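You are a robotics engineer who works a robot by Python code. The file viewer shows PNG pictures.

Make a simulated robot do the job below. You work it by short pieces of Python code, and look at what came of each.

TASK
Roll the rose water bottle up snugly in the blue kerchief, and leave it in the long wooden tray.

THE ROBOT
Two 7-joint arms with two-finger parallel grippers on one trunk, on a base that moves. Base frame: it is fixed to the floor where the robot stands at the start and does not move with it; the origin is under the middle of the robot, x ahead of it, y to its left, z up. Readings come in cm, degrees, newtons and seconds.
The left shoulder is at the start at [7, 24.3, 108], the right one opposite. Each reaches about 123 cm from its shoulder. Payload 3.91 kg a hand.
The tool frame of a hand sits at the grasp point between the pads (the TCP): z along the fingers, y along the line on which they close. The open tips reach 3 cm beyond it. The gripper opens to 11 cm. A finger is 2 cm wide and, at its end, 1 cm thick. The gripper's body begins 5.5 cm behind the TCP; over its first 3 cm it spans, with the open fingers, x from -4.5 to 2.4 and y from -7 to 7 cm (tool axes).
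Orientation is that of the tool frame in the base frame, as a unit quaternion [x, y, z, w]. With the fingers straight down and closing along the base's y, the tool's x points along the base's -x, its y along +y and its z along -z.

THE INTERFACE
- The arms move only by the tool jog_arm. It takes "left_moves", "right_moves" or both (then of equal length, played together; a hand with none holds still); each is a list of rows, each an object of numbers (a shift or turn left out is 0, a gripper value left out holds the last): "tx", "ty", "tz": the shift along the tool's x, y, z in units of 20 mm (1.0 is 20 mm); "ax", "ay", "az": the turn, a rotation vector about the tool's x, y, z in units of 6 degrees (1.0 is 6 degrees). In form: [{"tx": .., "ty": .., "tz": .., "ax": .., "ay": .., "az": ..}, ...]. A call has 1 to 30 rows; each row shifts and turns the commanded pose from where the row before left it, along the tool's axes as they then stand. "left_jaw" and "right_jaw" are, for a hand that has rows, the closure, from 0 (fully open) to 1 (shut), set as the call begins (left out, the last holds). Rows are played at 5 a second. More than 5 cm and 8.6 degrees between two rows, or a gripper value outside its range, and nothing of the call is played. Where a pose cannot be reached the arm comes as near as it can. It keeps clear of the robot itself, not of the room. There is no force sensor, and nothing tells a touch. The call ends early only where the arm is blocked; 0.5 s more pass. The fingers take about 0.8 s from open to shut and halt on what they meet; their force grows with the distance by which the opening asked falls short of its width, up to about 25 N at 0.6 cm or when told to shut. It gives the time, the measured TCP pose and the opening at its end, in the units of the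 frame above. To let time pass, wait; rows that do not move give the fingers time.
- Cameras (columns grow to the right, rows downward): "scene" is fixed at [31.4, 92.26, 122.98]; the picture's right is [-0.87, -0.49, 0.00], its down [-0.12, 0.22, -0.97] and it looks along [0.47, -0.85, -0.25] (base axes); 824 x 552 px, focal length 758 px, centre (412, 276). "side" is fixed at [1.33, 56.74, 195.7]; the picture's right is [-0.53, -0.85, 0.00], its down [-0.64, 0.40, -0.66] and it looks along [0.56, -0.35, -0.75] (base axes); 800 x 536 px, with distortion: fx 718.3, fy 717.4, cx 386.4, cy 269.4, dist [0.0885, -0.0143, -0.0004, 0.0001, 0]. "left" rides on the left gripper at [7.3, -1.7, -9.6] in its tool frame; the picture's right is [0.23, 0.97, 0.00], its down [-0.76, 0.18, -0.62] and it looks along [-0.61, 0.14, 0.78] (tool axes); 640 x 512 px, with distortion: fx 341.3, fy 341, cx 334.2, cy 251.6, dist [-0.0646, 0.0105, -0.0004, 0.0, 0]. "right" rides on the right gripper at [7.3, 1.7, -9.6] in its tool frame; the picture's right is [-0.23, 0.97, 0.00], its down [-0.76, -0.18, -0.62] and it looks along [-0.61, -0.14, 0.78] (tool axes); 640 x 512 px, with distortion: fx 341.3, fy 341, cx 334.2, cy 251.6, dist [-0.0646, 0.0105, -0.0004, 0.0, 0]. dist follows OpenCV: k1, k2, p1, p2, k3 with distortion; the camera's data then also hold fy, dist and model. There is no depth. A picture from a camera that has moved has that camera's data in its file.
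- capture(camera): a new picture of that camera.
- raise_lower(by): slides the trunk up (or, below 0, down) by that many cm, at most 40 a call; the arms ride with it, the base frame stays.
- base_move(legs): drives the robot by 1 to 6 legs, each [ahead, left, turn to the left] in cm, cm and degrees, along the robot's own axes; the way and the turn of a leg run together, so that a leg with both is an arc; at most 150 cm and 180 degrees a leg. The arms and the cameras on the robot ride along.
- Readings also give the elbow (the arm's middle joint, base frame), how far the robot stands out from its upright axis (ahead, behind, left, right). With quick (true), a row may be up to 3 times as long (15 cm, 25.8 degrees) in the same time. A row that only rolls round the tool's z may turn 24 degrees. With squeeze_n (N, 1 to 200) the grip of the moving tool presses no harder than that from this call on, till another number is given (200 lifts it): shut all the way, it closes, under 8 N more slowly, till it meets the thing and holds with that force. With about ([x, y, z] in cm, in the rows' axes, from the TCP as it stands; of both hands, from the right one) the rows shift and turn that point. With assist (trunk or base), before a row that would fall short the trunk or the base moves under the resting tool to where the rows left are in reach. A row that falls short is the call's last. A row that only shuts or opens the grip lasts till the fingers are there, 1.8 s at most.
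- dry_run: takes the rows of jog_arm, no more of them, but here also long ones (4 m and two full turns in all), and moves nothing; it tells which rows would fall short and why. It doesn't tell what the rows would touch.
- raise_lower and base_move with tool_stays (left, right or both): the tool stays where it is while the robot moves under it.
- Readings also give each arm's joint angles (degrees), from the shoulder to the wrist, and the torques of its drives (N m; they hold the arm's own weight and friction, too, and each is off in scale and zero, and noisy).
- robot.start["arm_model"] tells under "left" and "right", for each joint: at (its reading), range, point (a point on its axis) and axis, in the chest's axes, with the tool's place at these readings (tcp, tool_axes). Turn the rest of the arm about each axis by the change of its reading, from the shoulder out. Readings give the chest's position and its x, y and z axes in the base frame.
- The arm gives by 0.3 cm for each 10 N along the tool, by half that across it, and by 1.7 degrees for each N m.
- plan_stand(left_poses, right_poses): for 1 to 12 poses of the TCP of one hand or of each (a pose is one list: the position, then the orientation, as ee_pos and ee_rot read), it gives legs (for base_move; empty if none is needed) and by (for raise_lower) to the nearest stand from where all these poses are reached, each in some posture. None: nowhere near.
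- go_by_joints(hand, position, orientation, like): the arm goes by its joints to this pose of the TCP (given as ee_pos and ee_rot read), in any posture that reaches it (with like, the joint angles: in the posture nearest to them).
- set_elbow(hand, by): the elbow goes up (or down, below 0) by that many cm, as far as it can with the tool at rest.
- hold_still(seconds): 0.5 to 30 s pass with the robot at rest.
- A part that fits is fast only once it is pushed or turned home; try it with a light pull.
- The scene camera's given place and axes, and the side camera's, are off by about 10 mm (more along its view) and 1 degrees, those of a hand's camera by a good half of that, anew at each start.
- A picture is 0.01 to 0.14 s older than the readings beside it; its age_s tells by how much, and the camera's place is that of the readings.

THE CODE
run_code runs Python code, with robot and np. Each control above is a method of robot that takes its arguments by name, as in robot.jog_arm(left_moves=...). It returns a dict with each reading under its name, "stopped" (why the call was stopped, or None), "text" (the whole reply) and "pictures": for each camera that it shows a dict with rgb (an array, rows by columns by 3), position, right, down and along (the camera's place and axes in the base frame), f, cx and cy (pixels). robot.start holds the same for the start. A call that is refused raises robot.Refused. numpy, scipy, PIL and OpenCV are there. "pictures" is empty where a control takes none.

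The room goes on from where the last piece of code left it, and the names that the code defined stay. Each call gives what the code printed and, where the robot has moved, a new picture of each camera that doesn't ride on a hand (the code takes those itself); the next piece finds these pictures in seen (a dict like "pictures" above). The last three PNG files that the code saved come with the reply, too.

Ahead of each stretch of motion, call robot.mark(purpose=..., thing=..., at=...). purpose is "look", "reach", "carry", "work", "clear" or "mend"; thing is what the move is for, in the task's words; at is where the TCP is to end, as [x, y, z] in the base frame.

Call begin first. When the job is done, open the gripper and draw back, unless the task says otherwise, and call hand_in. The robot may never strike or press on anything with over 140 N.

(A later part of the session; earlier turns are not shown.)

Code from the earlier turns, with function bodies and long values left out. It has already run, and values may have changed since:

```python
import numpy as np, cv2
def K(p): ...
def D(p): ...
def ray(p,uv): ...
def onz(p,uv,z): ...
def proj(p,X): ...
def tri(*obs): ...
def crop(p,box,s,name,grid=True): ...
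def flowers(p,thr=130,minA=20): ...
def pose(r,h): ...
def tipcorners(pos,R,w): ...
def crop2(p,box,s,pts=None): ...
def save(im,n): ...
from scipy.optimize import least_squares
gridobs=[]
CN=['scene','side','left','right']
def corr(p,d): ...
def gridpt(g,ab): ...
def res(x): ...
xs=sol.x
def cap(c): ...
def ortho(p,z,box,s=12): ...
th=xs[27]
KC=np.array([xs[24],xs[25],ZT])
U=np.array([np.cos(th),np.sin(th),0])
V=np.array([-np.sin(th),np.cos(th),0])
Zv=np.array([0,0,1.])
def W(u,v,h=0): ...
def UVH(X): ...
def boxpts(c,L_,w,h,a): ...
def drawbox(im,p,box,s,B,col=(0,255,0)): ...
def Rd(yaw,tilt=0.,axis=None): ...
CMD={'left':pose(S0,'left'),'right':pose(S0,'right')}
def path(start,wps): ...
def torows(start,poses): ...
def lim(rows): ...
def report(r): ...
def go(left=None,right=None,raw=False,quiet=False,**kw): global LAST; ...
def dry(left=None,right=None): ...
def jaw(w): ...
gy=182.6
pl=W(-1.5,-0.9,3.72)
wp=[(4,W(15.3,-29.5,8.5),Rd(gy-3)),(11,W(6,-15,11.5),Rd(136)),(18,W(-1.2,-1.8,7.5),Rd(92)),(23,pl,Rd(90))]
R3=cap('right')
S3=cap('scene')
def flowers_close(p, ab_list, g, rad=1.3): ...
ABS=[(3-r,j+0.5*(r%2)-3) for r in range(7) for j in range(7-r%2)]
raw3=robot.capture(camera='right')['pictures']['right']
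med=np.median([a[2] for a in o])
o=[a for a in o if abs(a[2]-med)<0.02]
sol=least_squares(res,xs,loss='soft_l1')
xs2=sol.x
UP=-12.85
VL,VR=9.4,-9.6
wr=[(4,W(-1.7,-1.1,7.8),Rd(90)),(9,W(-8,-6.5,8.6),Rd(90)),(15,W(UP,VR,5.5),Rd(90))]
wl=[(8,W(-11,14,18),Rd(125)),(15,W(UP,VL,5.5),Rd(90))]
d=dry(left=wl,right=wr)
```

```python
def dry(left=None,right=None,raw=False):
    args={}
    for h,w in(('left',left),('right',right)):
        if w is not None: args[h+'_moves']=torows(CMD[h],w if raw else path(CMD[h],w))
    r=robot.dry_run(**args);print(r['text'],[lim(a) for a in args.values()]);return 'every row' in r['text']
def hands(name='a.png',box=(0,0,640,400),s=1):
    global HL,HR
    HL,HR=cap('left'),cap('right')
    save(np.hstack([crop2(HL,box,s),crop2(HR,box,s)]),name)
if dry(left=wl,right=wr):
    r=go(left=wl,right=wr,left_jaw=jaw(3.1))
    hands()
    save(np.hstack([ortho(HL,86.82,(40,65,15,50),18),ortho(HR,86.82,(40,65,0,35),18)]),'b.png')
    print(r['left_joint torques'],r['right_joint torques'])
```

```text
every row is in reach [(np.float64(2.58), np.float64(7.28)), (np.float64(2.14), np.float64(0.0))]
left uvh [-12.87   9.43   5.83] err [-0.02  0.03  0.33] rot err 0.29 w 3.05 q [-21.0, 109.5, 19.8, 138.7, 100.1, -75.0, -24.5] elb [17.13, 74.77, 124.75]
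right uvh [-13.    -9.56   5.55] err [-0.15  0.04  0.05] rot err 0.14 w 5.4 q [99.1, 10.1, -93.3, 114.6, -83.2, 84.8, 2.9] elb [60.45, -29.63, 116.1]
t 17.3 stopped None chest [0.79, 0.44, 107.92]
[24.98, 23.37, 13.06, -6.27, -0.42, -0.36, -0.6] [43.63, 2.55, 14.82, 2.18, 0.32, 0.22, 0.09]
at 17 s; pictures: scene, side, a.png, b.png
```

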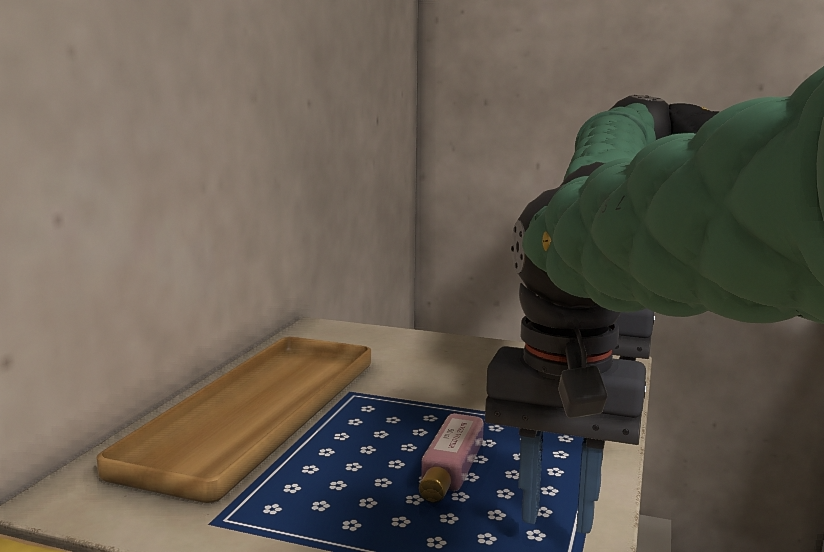

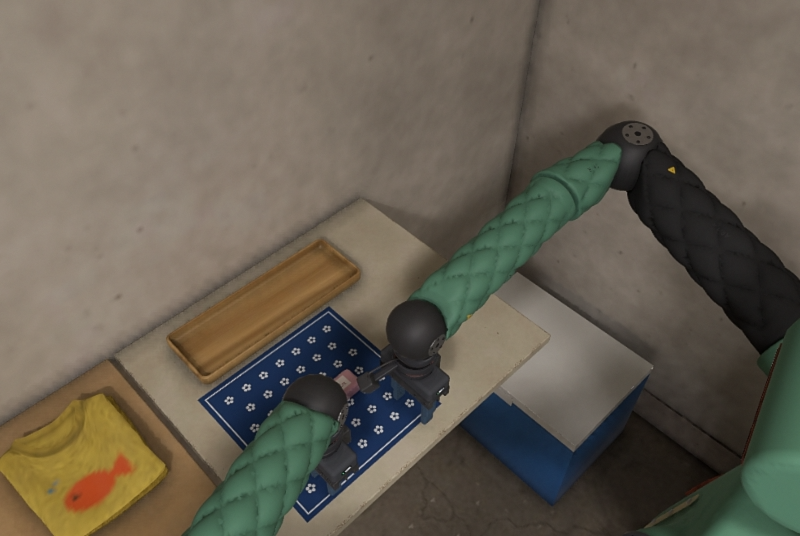

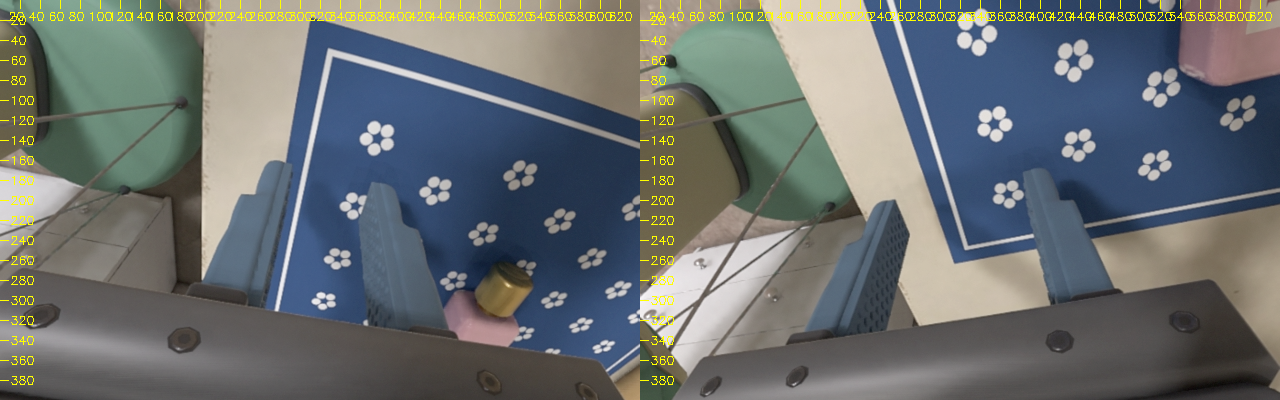

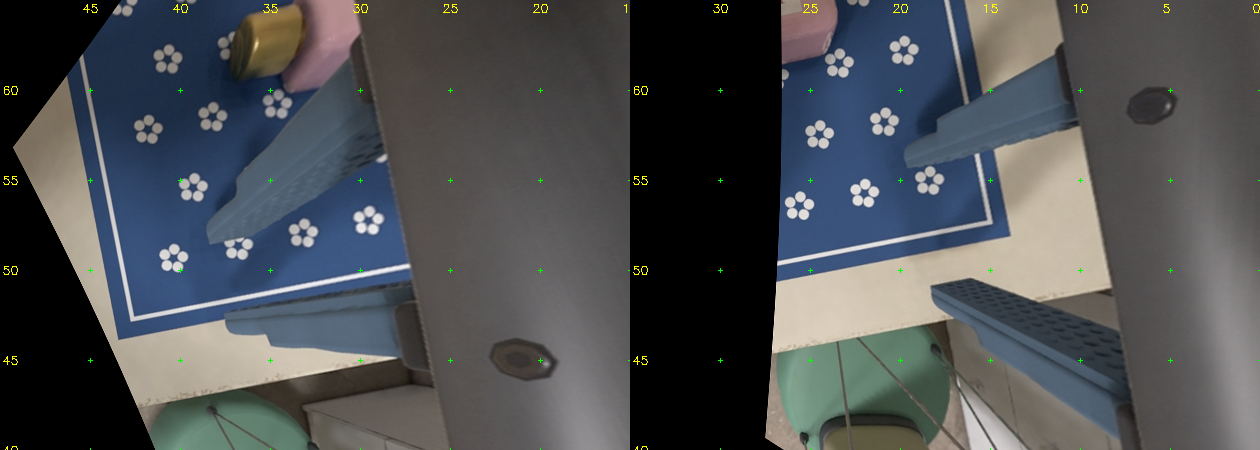

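```python
for c,H in(('left',HL),('right',HR)):
    o=flowers_close(H,ABS,xs2[24:30]);med=np.median([a[2] for a in o]);o=[a for a in o if abs(a[2]-med)<0.02]
    f=lambda d:np.concatenate([proj(H,gridpt(xs2[24:30],ab)+d[0]*U+d[1]*V+d[2]*Zv)[0]-uv for ab,uv,_ in o])
    s=least_squares(f,np.zeros(3),loss='soft_l1');print(c,len(o),'cloth offset as seen',s.x,np.std(s.fun))
r=go(left=[(6,W(UP,VL,2.45),Rd(90))],right=[(6,W(UP+.1,VR,2.68),Rd(90))],right_jaw=jaw(3.1))
print(r['left_joint torques'],r['right_joint torques'])
hands(box=(200,100,480,320),s=3)
```

```text
left 4 cloth offset as seen [-0.02  0.23 -0.23] 0.4038882446657227
right 5 cloth offset as seen [-0.04  0.06 -0.12] 0.15694573956026872
left uvh [-12.9    9.33   3.26] err [-0.05 -0.07  0.81] rot err 0.33 w 3.05 q [-24.8, 109.4, 19.6, 138.8, 96.6, -72.6, -23.5] elb [18.2, 74.86, 123.93]
right uvh [-12.83  -9.7    3.32] err [-0.08 -0.1   0.64] rot err 0.16 w 3.07 q [97.8, 9.9, -95.3, 114.3, -85.0, 83.0, 2.8] elb [60.73, -29.75, 115.02]
t 19.0 stopped None chest [0.76, 0.33, 108.0]
[18.99, 20.76, 9.14, -3.46, -0.35, 0.13, -0.58] [41.66, -0.4, 8.84, 4.0, 0.24, 0.07, 0.35]
at 19 s; pictures: scene, side, a.png
```

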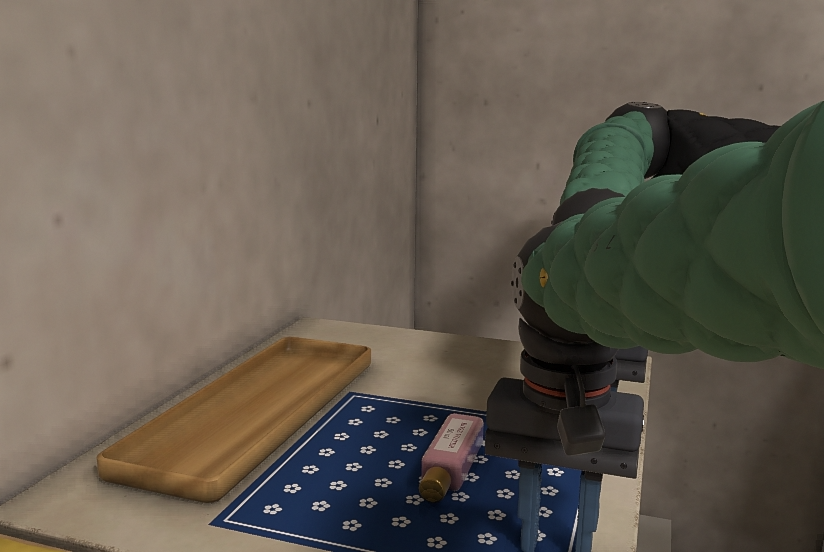

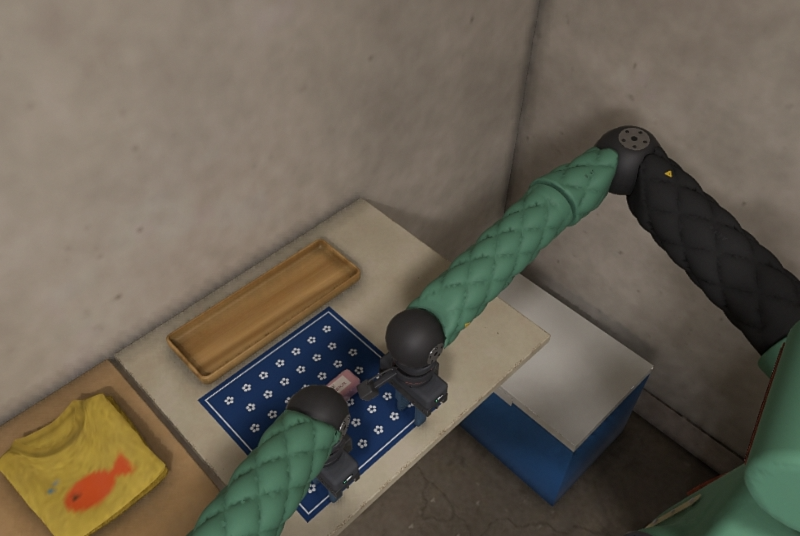

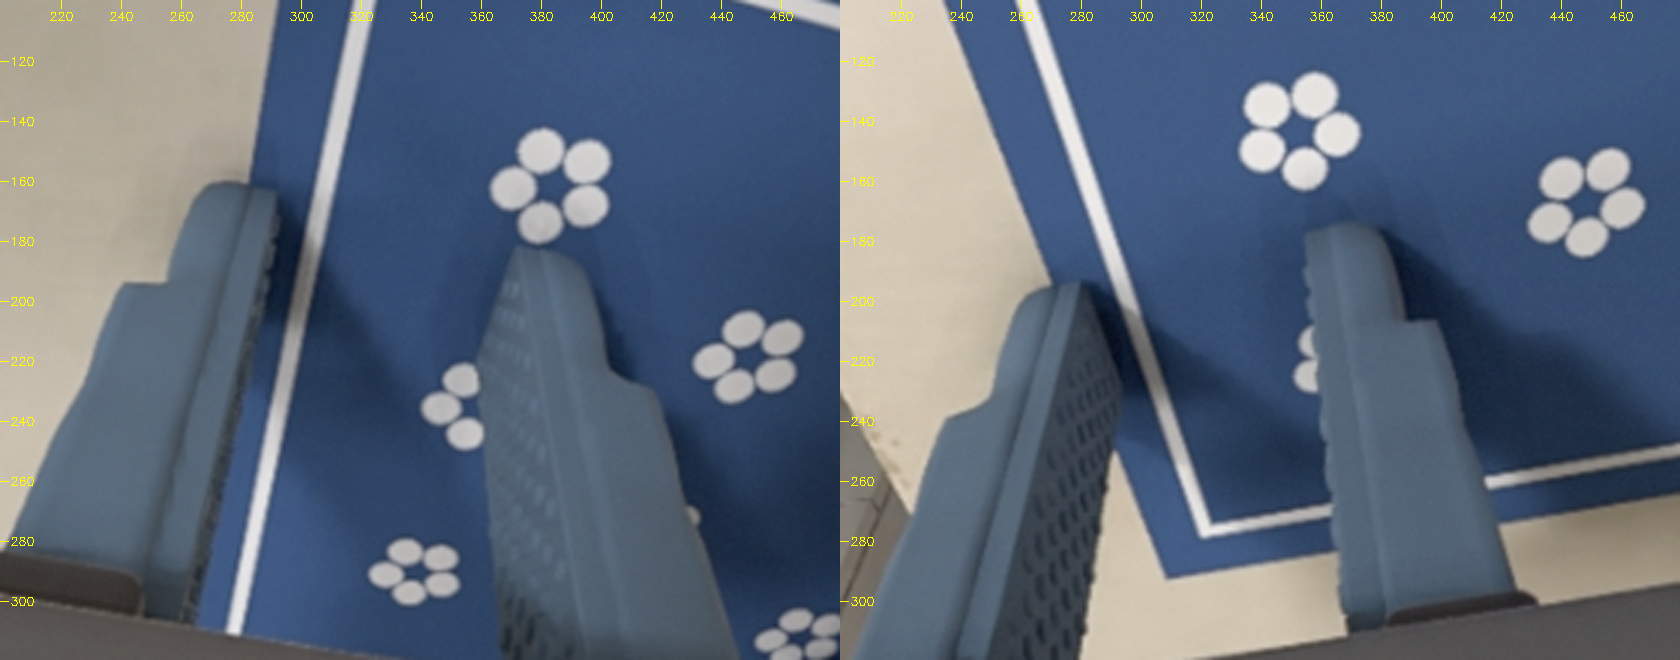

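```python
r=go(left=[(1,W(UP,VL,2.62),Rd(90)),(6,W(UP,VL,2.62),Rd(90))],right=[(1,W(UP+.1,VR,2.92),Rd(90)),(6,W(UP+.1,VR,2.92),Rd(90))],left_jaw=1.0,right_jaw=1.0,squeeze_n=200)
print(r['left_joint torques'],r['right_joint torques'])
hands(box=(200,60,480,320),s=3)
hands('b.png')
```

```text
left uvh [-12.88   9.36   3.26] err [-0.03 -0.04  0.64] rot err 0.27 w 0.2 q [-24.5, 109.2, 19.5, 138.9, 96.5, -72.7, -23.5] elb [17.9, 75.15, 124.0]
right uvh [-12.83  -9.67   3.32] err [-0.08 -0.07  0.4 ] rot err 0.12 w 0.16 q [97.9, 9.9, -95.3, 114.4, -85.0, 83.1, 2.9] elb [60.4, -29.88, 115.0]
t 20.6 stopped None chest [0.82, 0.34, 107.84]
[20.28, 22.53, 10.4, -2.84, -0.24, -0.02, -0.5] [41.75, 3.0, 13.1, 3.85, 0.34, 0.41, 0.08]
at 21 s; pictures: scene, side, a.png, b.png
```

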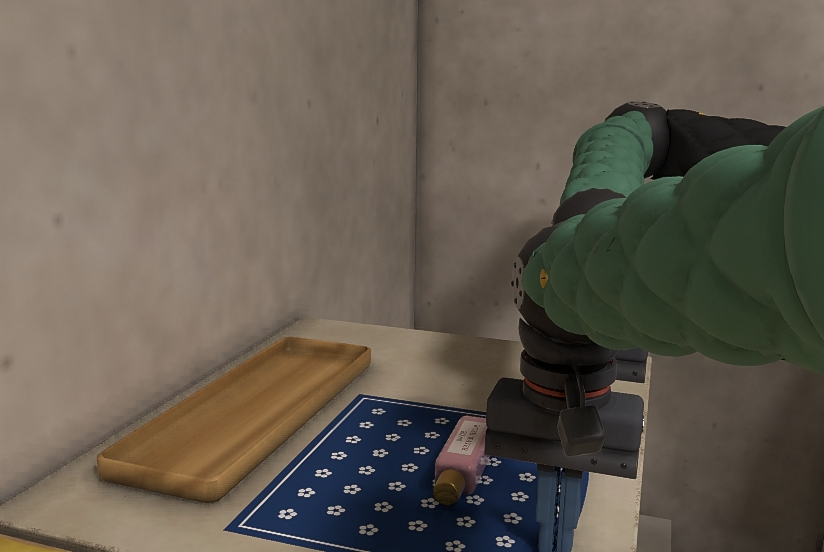

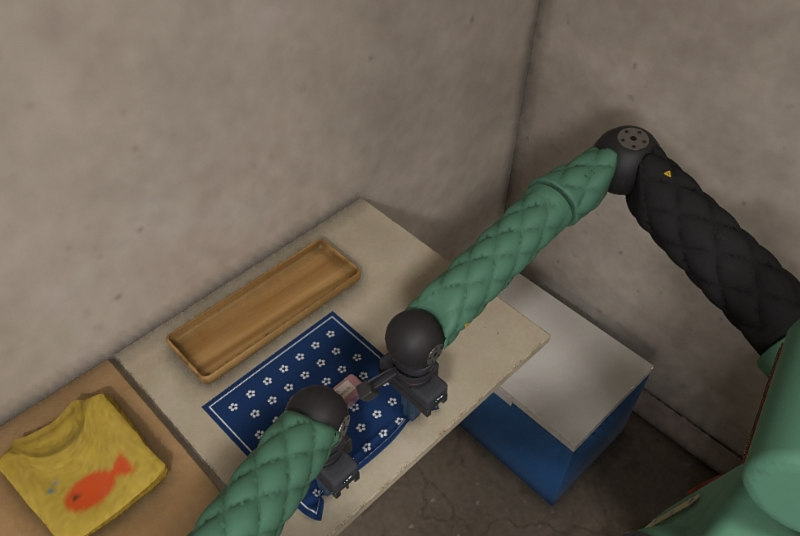

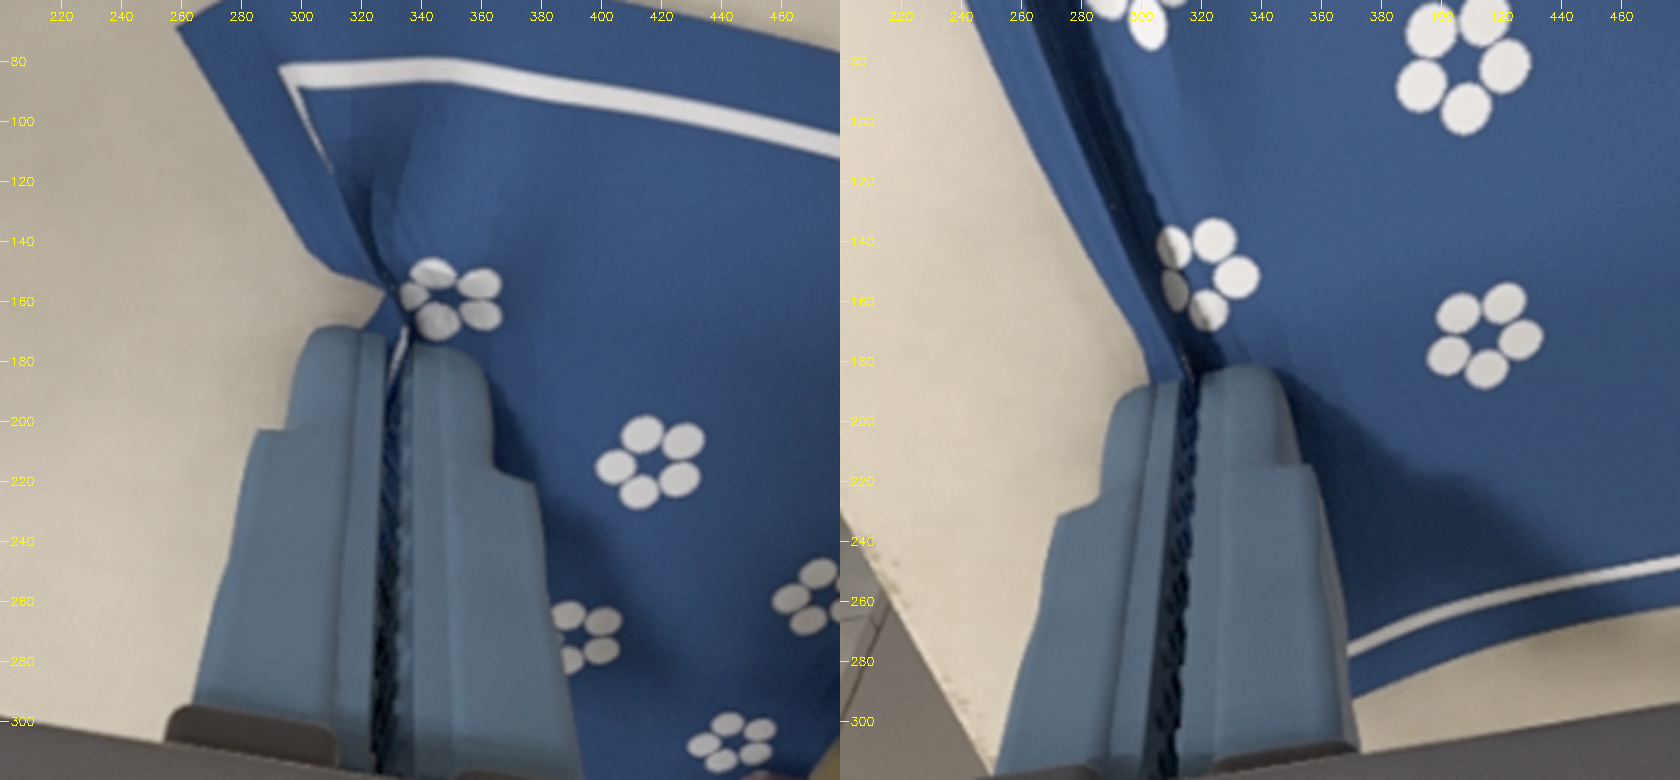

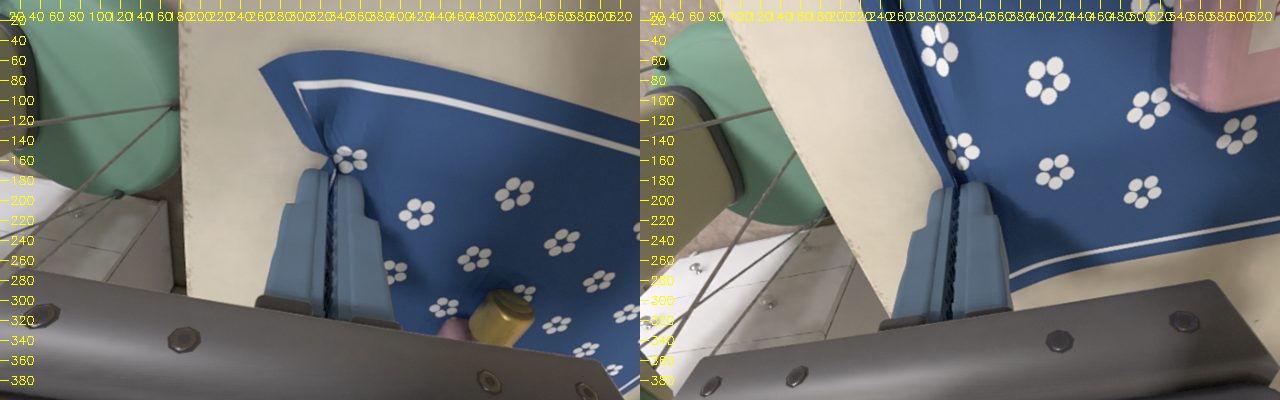

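```python
def orthoUV(p,h,box,s=20,gam=.75):
    ua,ub,va,vb=box
    us=np.arange(ub,ua,-1/s);vs=np.arange(vb,va,-1/s)
    A,Bb=np.meshgrid(us,vs,indexing='ij')
    pts=KC+A.ravel()[:,None]*U+Bb.ravel()[:,None]*V+h*Zv
    uv=proj(p,pts).reshape(*A.shape,2).astype(np.float32)
    Y=pts-p['position'];zc=Y@p['along'];bad=((zc<1)|(np.hypot(Y@p['right'],Y@p['down'])>1.6*zc)).reshape(A.shape);uv[bad]=-10
    im=cv2.remap(p['rgb'],uv[...,0],uv[...,1],cv2.INTER_CUBIC)
    im=np.clip((im/255.)**gam*255,0,255).astype(np.uint8)
    for x in range(int(np.ceil(ua/5))*5,int(ub)+1,5):
        r=int((ub-x)*s);cv2.putText(im,str(x),(2,r+4),0,.45,(255,255,0),1)
        for y in range(int(np.ceil(va/5))*5,int(vb)+1,5):
            cv2.drawMarker(im,(int((vb-y)*s),r),(0,255,0),cv2.MARKER_CROSS,7,1)
    for y in range(int(np.ceil(va/5))*5,int(vb)+1,5):
        cv2.putText(im,str(y),(int((vb-y)*s)-8,12),0,.45,(255,255,0),1)
    return im
def bottle(u,v,yaw=0,w=3.9,h=3.3,h0=0.1):
    a=th+np.radians(90+yaw);d=np.array([np.cos(a),np.sin(a),0]);c=W(u,v,h0)
    return boxpts(c,10,w,h,a),boxpts(c+d*6.9+Zv*(h/2-1.25),2.4,2.5,2.5,a)
def over(p,box,s,Bs):
    im=crop2(p,box,s)
    for b in Bs: drawbox(im,p,np.array(box),s,b)
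    return im
SC,SD=cap('scene'),cap('side')
Bs=bottle(-2.85,-1.5)
save(over(SC,(380,390,560,530),6,Bs),'a.png')
save(np.hstack([over(HL,(380,220,640,400),3,Bs),over(HR,(380,0,640,180),3,Bs)]),'b.png')
save(orthoUV(SD,0,(-20,30,-26,22),16),'c.png')
```

```text
at 21 s; pictures: a.png, b.png, c.png
```

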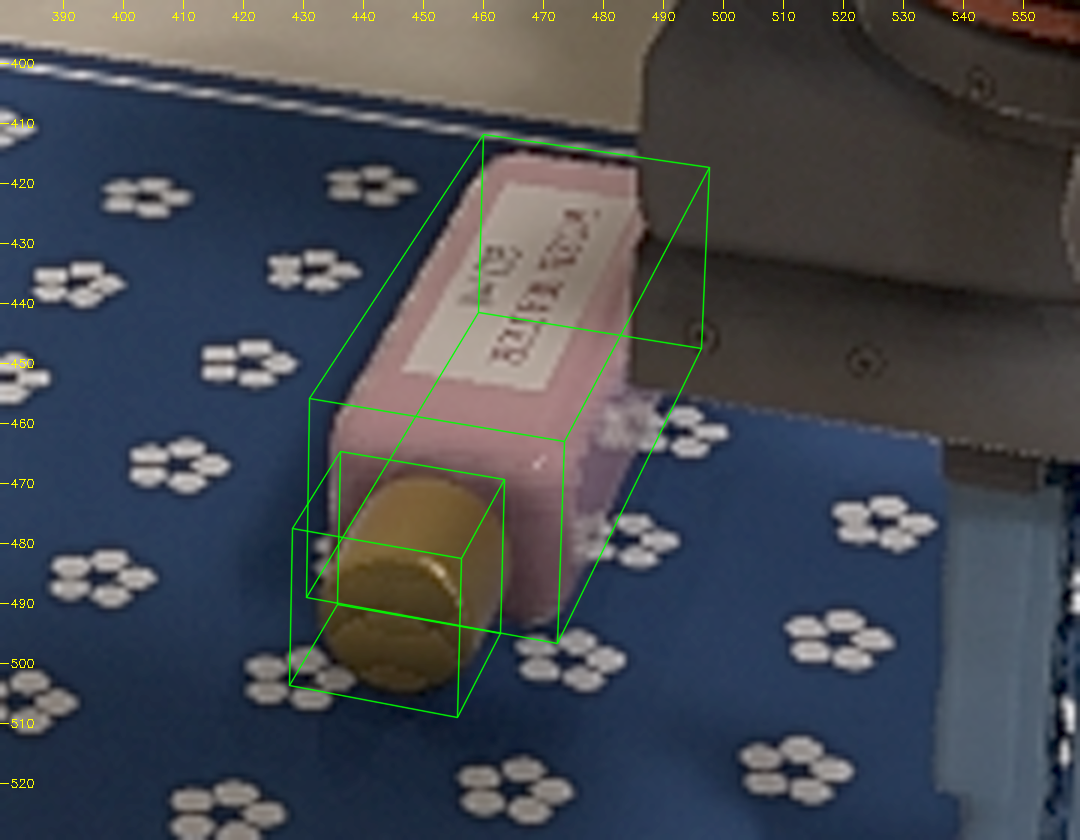

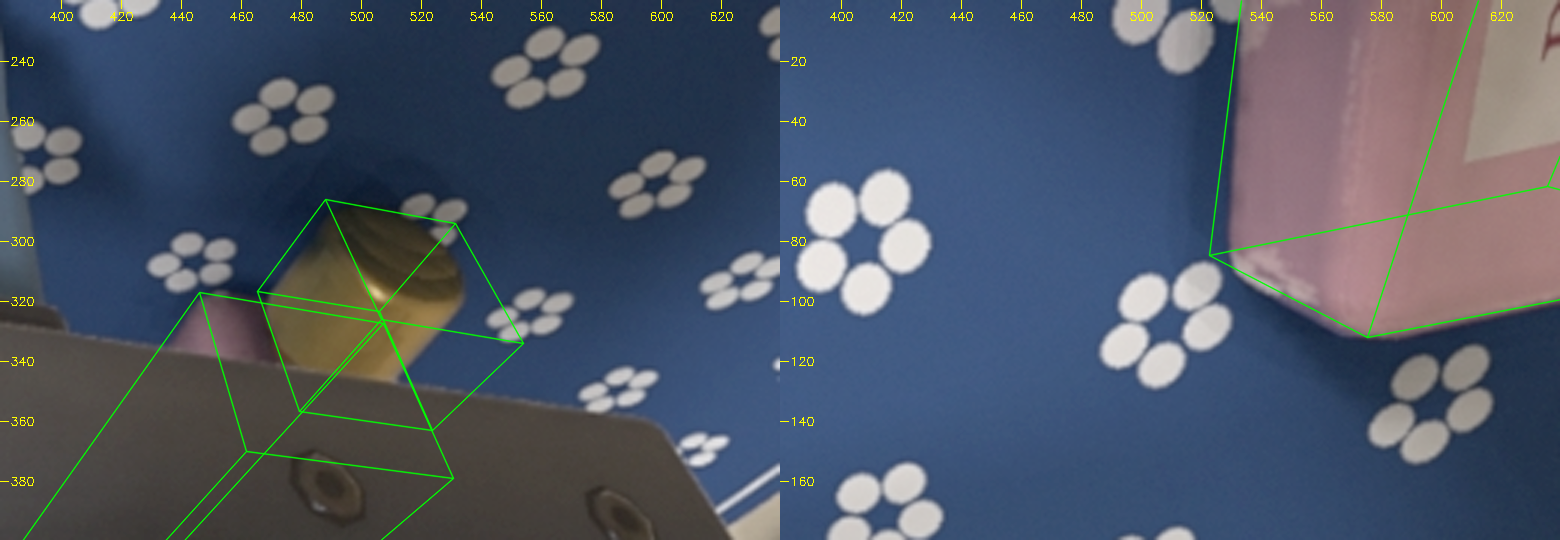

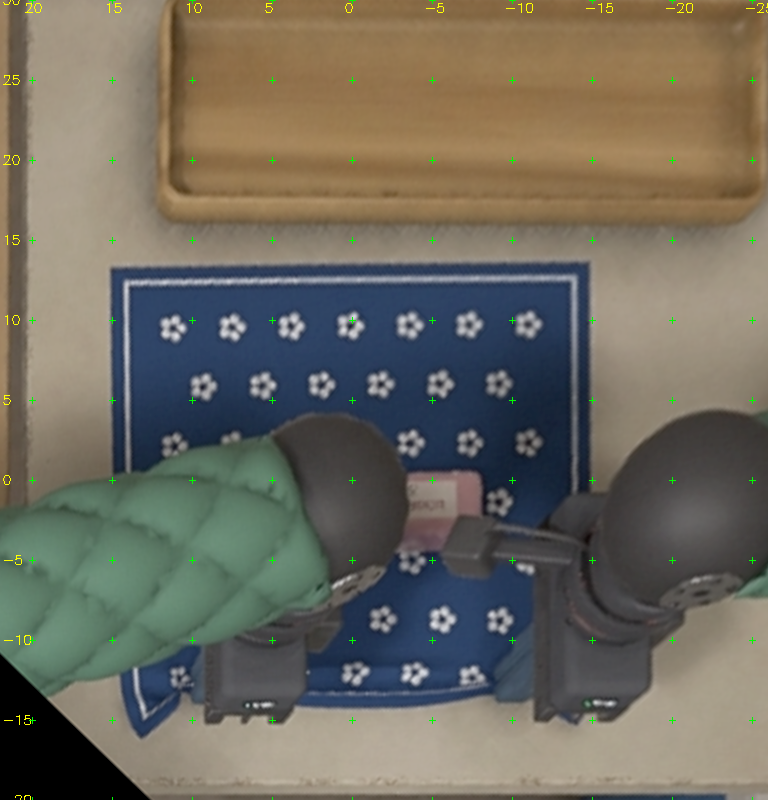

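```python
TIP=3.1
def tp(u,v,h,yaw=90,tilt=0):
    R=Rd(yaw,tilt);return W(u,v,h)-R[:,2]*TIP,R
def both(seq,vl=VL,vr=VR,dl=(0,-0.3),dr=(0.1,-0.08)):
    return dict(left=[(n,*tp(u+dl[0],vl,h+dl[1],90,t)) for n,u,h,t in seq],right=[(n,*tp(u+dr[0],vr,h+dr[1],90,t)) for n,u,h,t in seq])
robot.mark(purpose='work',thing='fold the hem of the blue kerchief over the rose water bottle',at=list(map(float,tp(-3,VR,2.4,90,45)[0])))
s1=[(2,-13.1,0.8,0),(6,-15.2,2.0,0),(10,-13.0,5.6,6),(14,-7.6,7.7,18)]
s2=s1+[(18,-3.9,6.5,32),(22,-2.6,3.9,43),(25,-3,2.4,45)]
if dry(**both(s2)):
    r=go(**both(s1))
    hands('a.png')
    SC=cap('scene');save(crop2(SC,(380,330,680,552),4),'b.png')
```

```text
every row is in reach [(np.float64(1.78), np.float64(3.65)), (np.float64(1.78), np.float64(3.65))]
left uvh [-6.78  9.34 10.65] err [-0.14 -0.06  0.3 ] rot err 0.11 w 0.19 q [-28.8, 119.2, 26.3, 123.4, 123.0, -82.3, -38.0] elb [23.24, 70.63, 130.87]
right uvh [-6.57 -9.56 10.99] err [-0.03  0.04  0.42] rot err 0.11 w 0.16 q [97.2, 8.4, -88.6, 98.9, -65.5, 94.2, -9.6] elb [60.75, -28.51, 114.72]
t 24.0 stopped None chest [0.9, 0.49, 108.03]
at 24 s; pictures: scene, side, a.png, b.png
```

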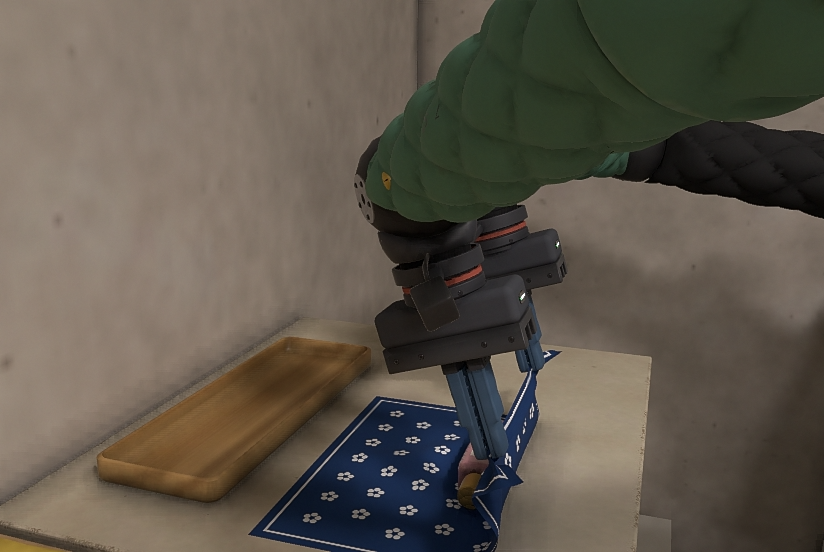

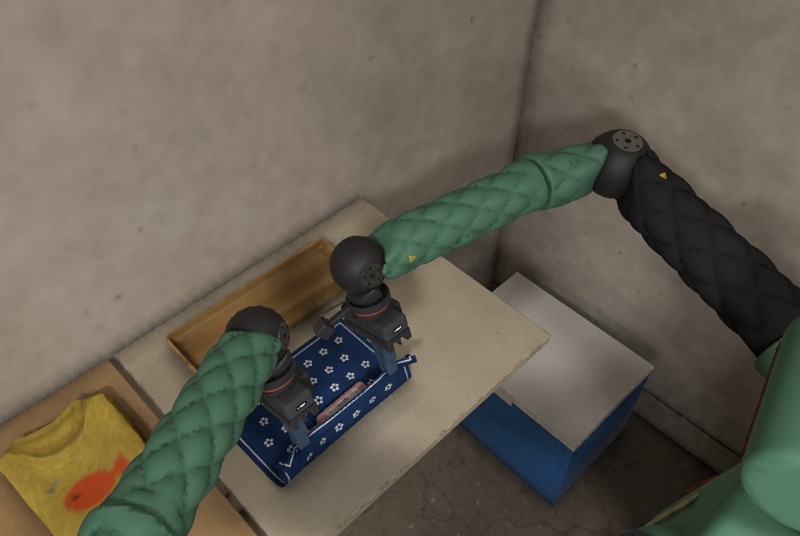

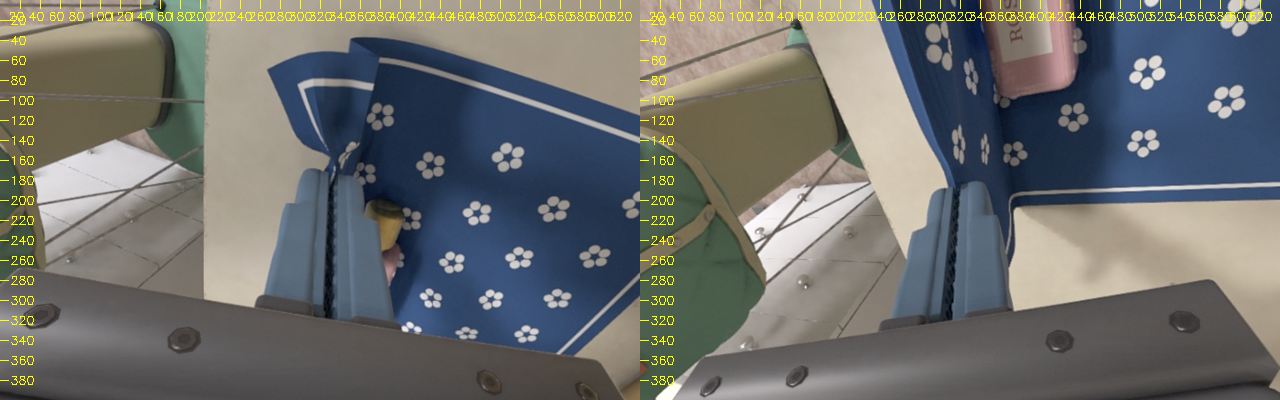

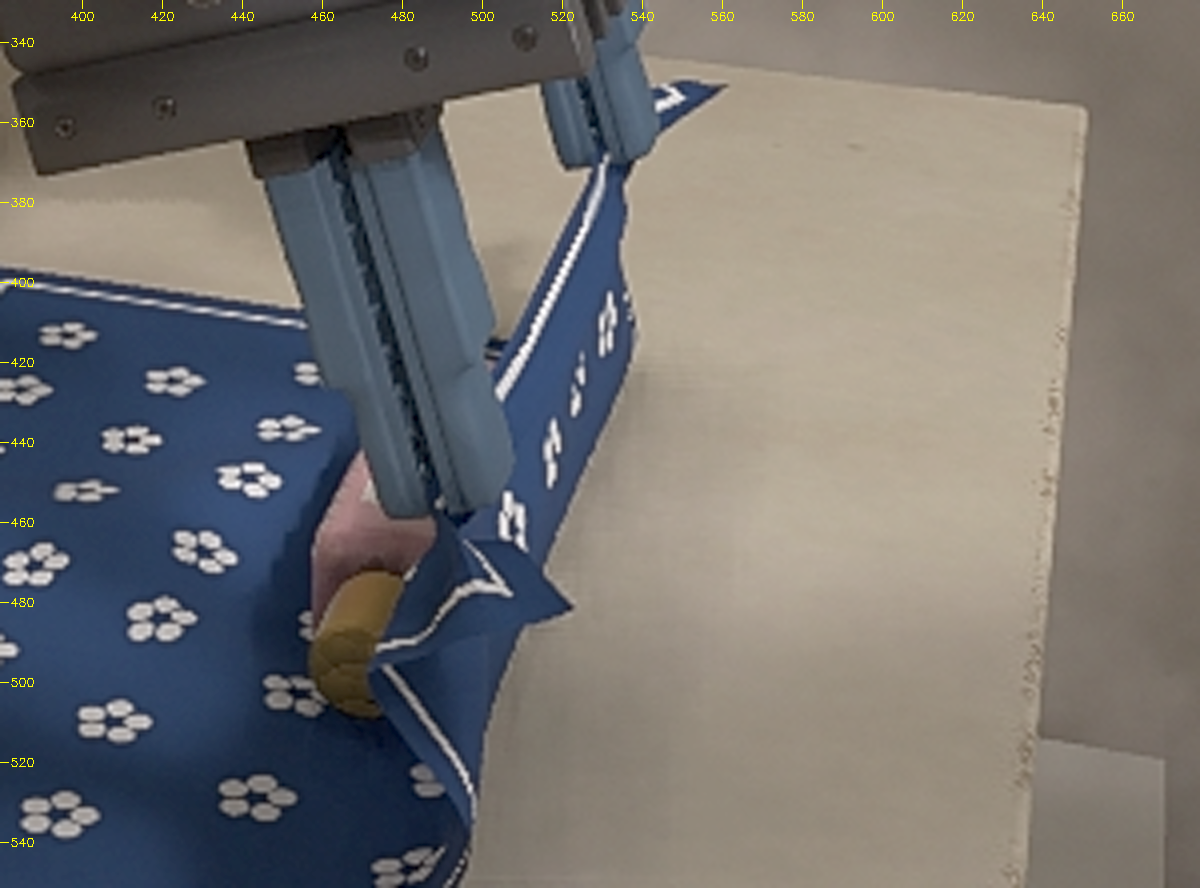

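```python
SD=cap('side')
Bs=bottle(-5.4,-1.5,1)
save(over(SC,(420,400,560,540),6,Bs),'a.png')
save(np.hstack([over(HL,(300,140,500,320),4,Bs),over(HR,(290,0,490,180),4,Bs)]),'b.png')
save(orthoUV(SD,0,(-20,30,-26,22),16),'c.png')
```

```text
at 24 s; pictures: a.png, b.png, c.png
```

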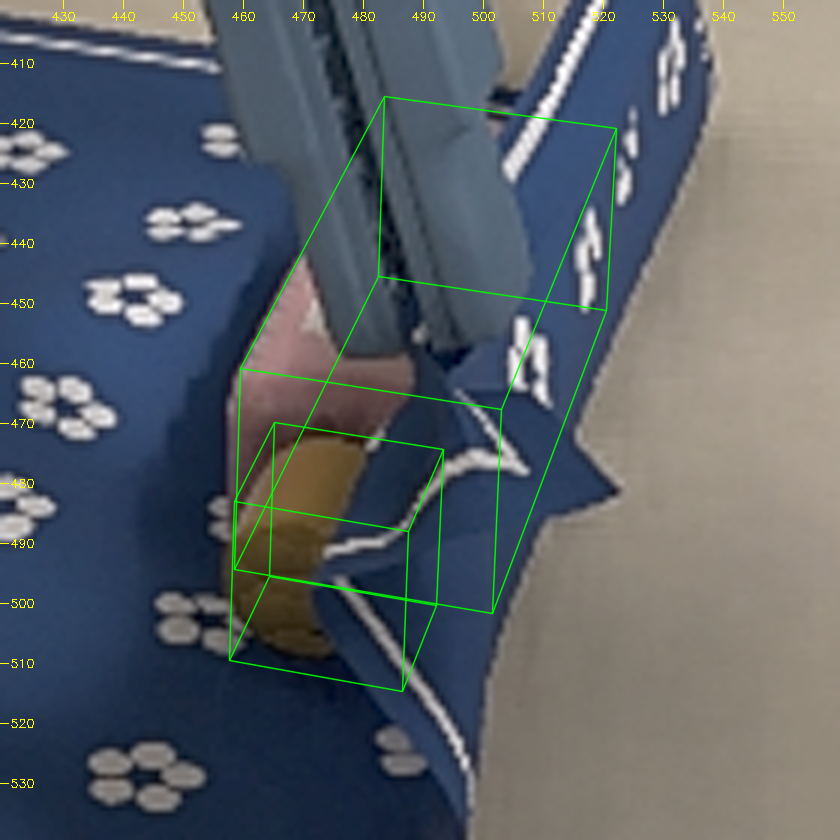

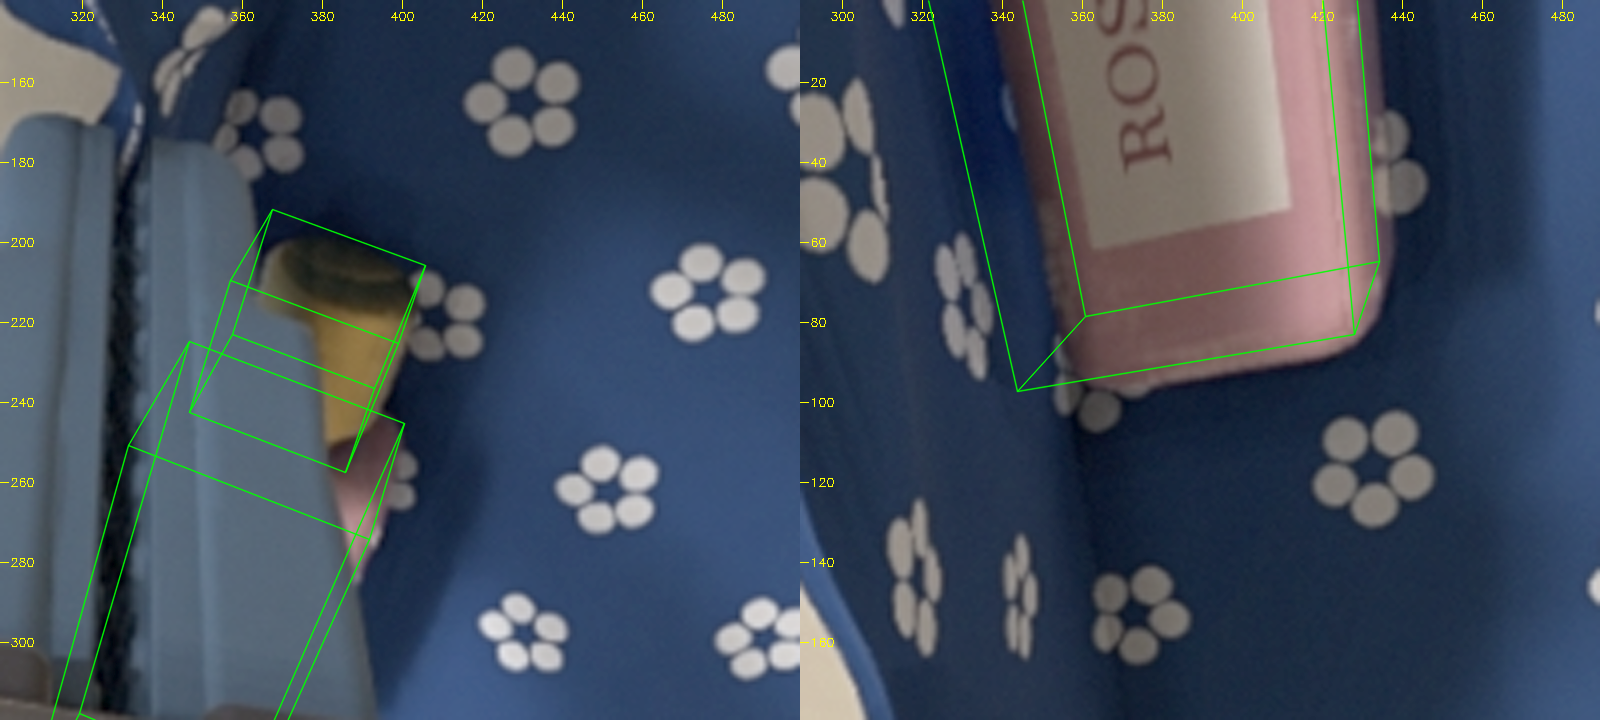

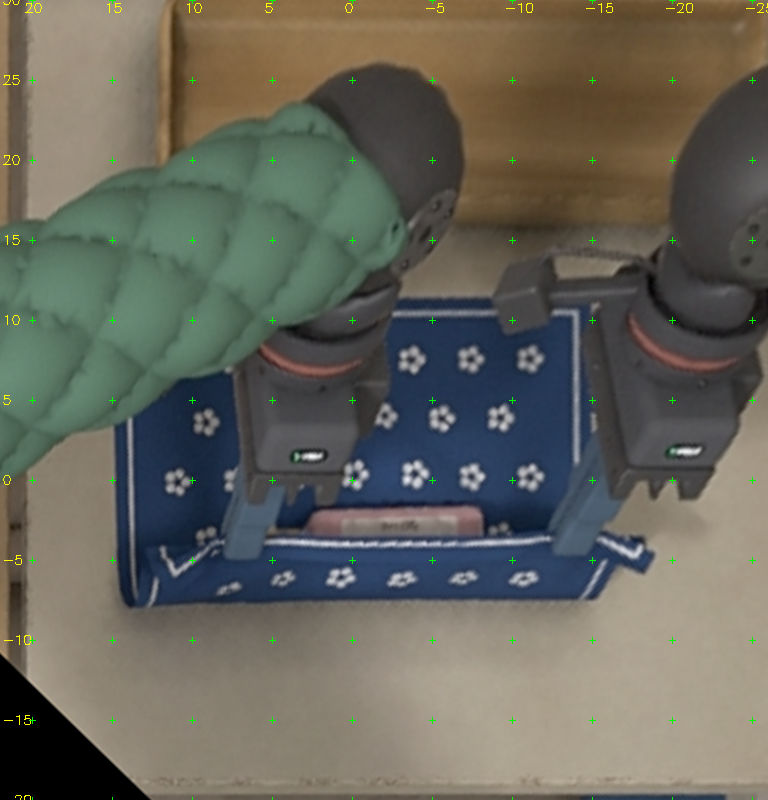

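```python
s=[(4,-3.9,6.7,31),(8,-2.3,4.1,42),(11,-2.6,2.3,45)]
r=go(**both(s,dr=(0.05,-0.25)))
hands('a.png')
SC=cap('scene');save(crop2(SC,(330,330,630,552),4),'b.png')
SD=cap('side');save(crop2(SD,(210,310,450,510),5),'c.png')
```

```text
left uvh [-0.41  9.32  4.43] err [-0.   -0.08  0.24] rot err 0.25 w 0.19 q [-47.9, 129.1, 29.1, 105.2, 140.6, -94.1, -50.9] elb [35.42, 65.4, 129.0]
right uvh [-0.42 -9.72  4.5 ] err [-0.06 -0.12  0.26] rot err 0.30 w 0.16 q [90.8, 3.0, -93.5, 78.5, -47.6, 104.9, -21.0] elb [61.24, -23.41, 108.26]
t 27.1 stopped None chest [1.14, 0.56, 107.81]
at 29 s; pictures: scene, side, a.png, b.png, c.png
```

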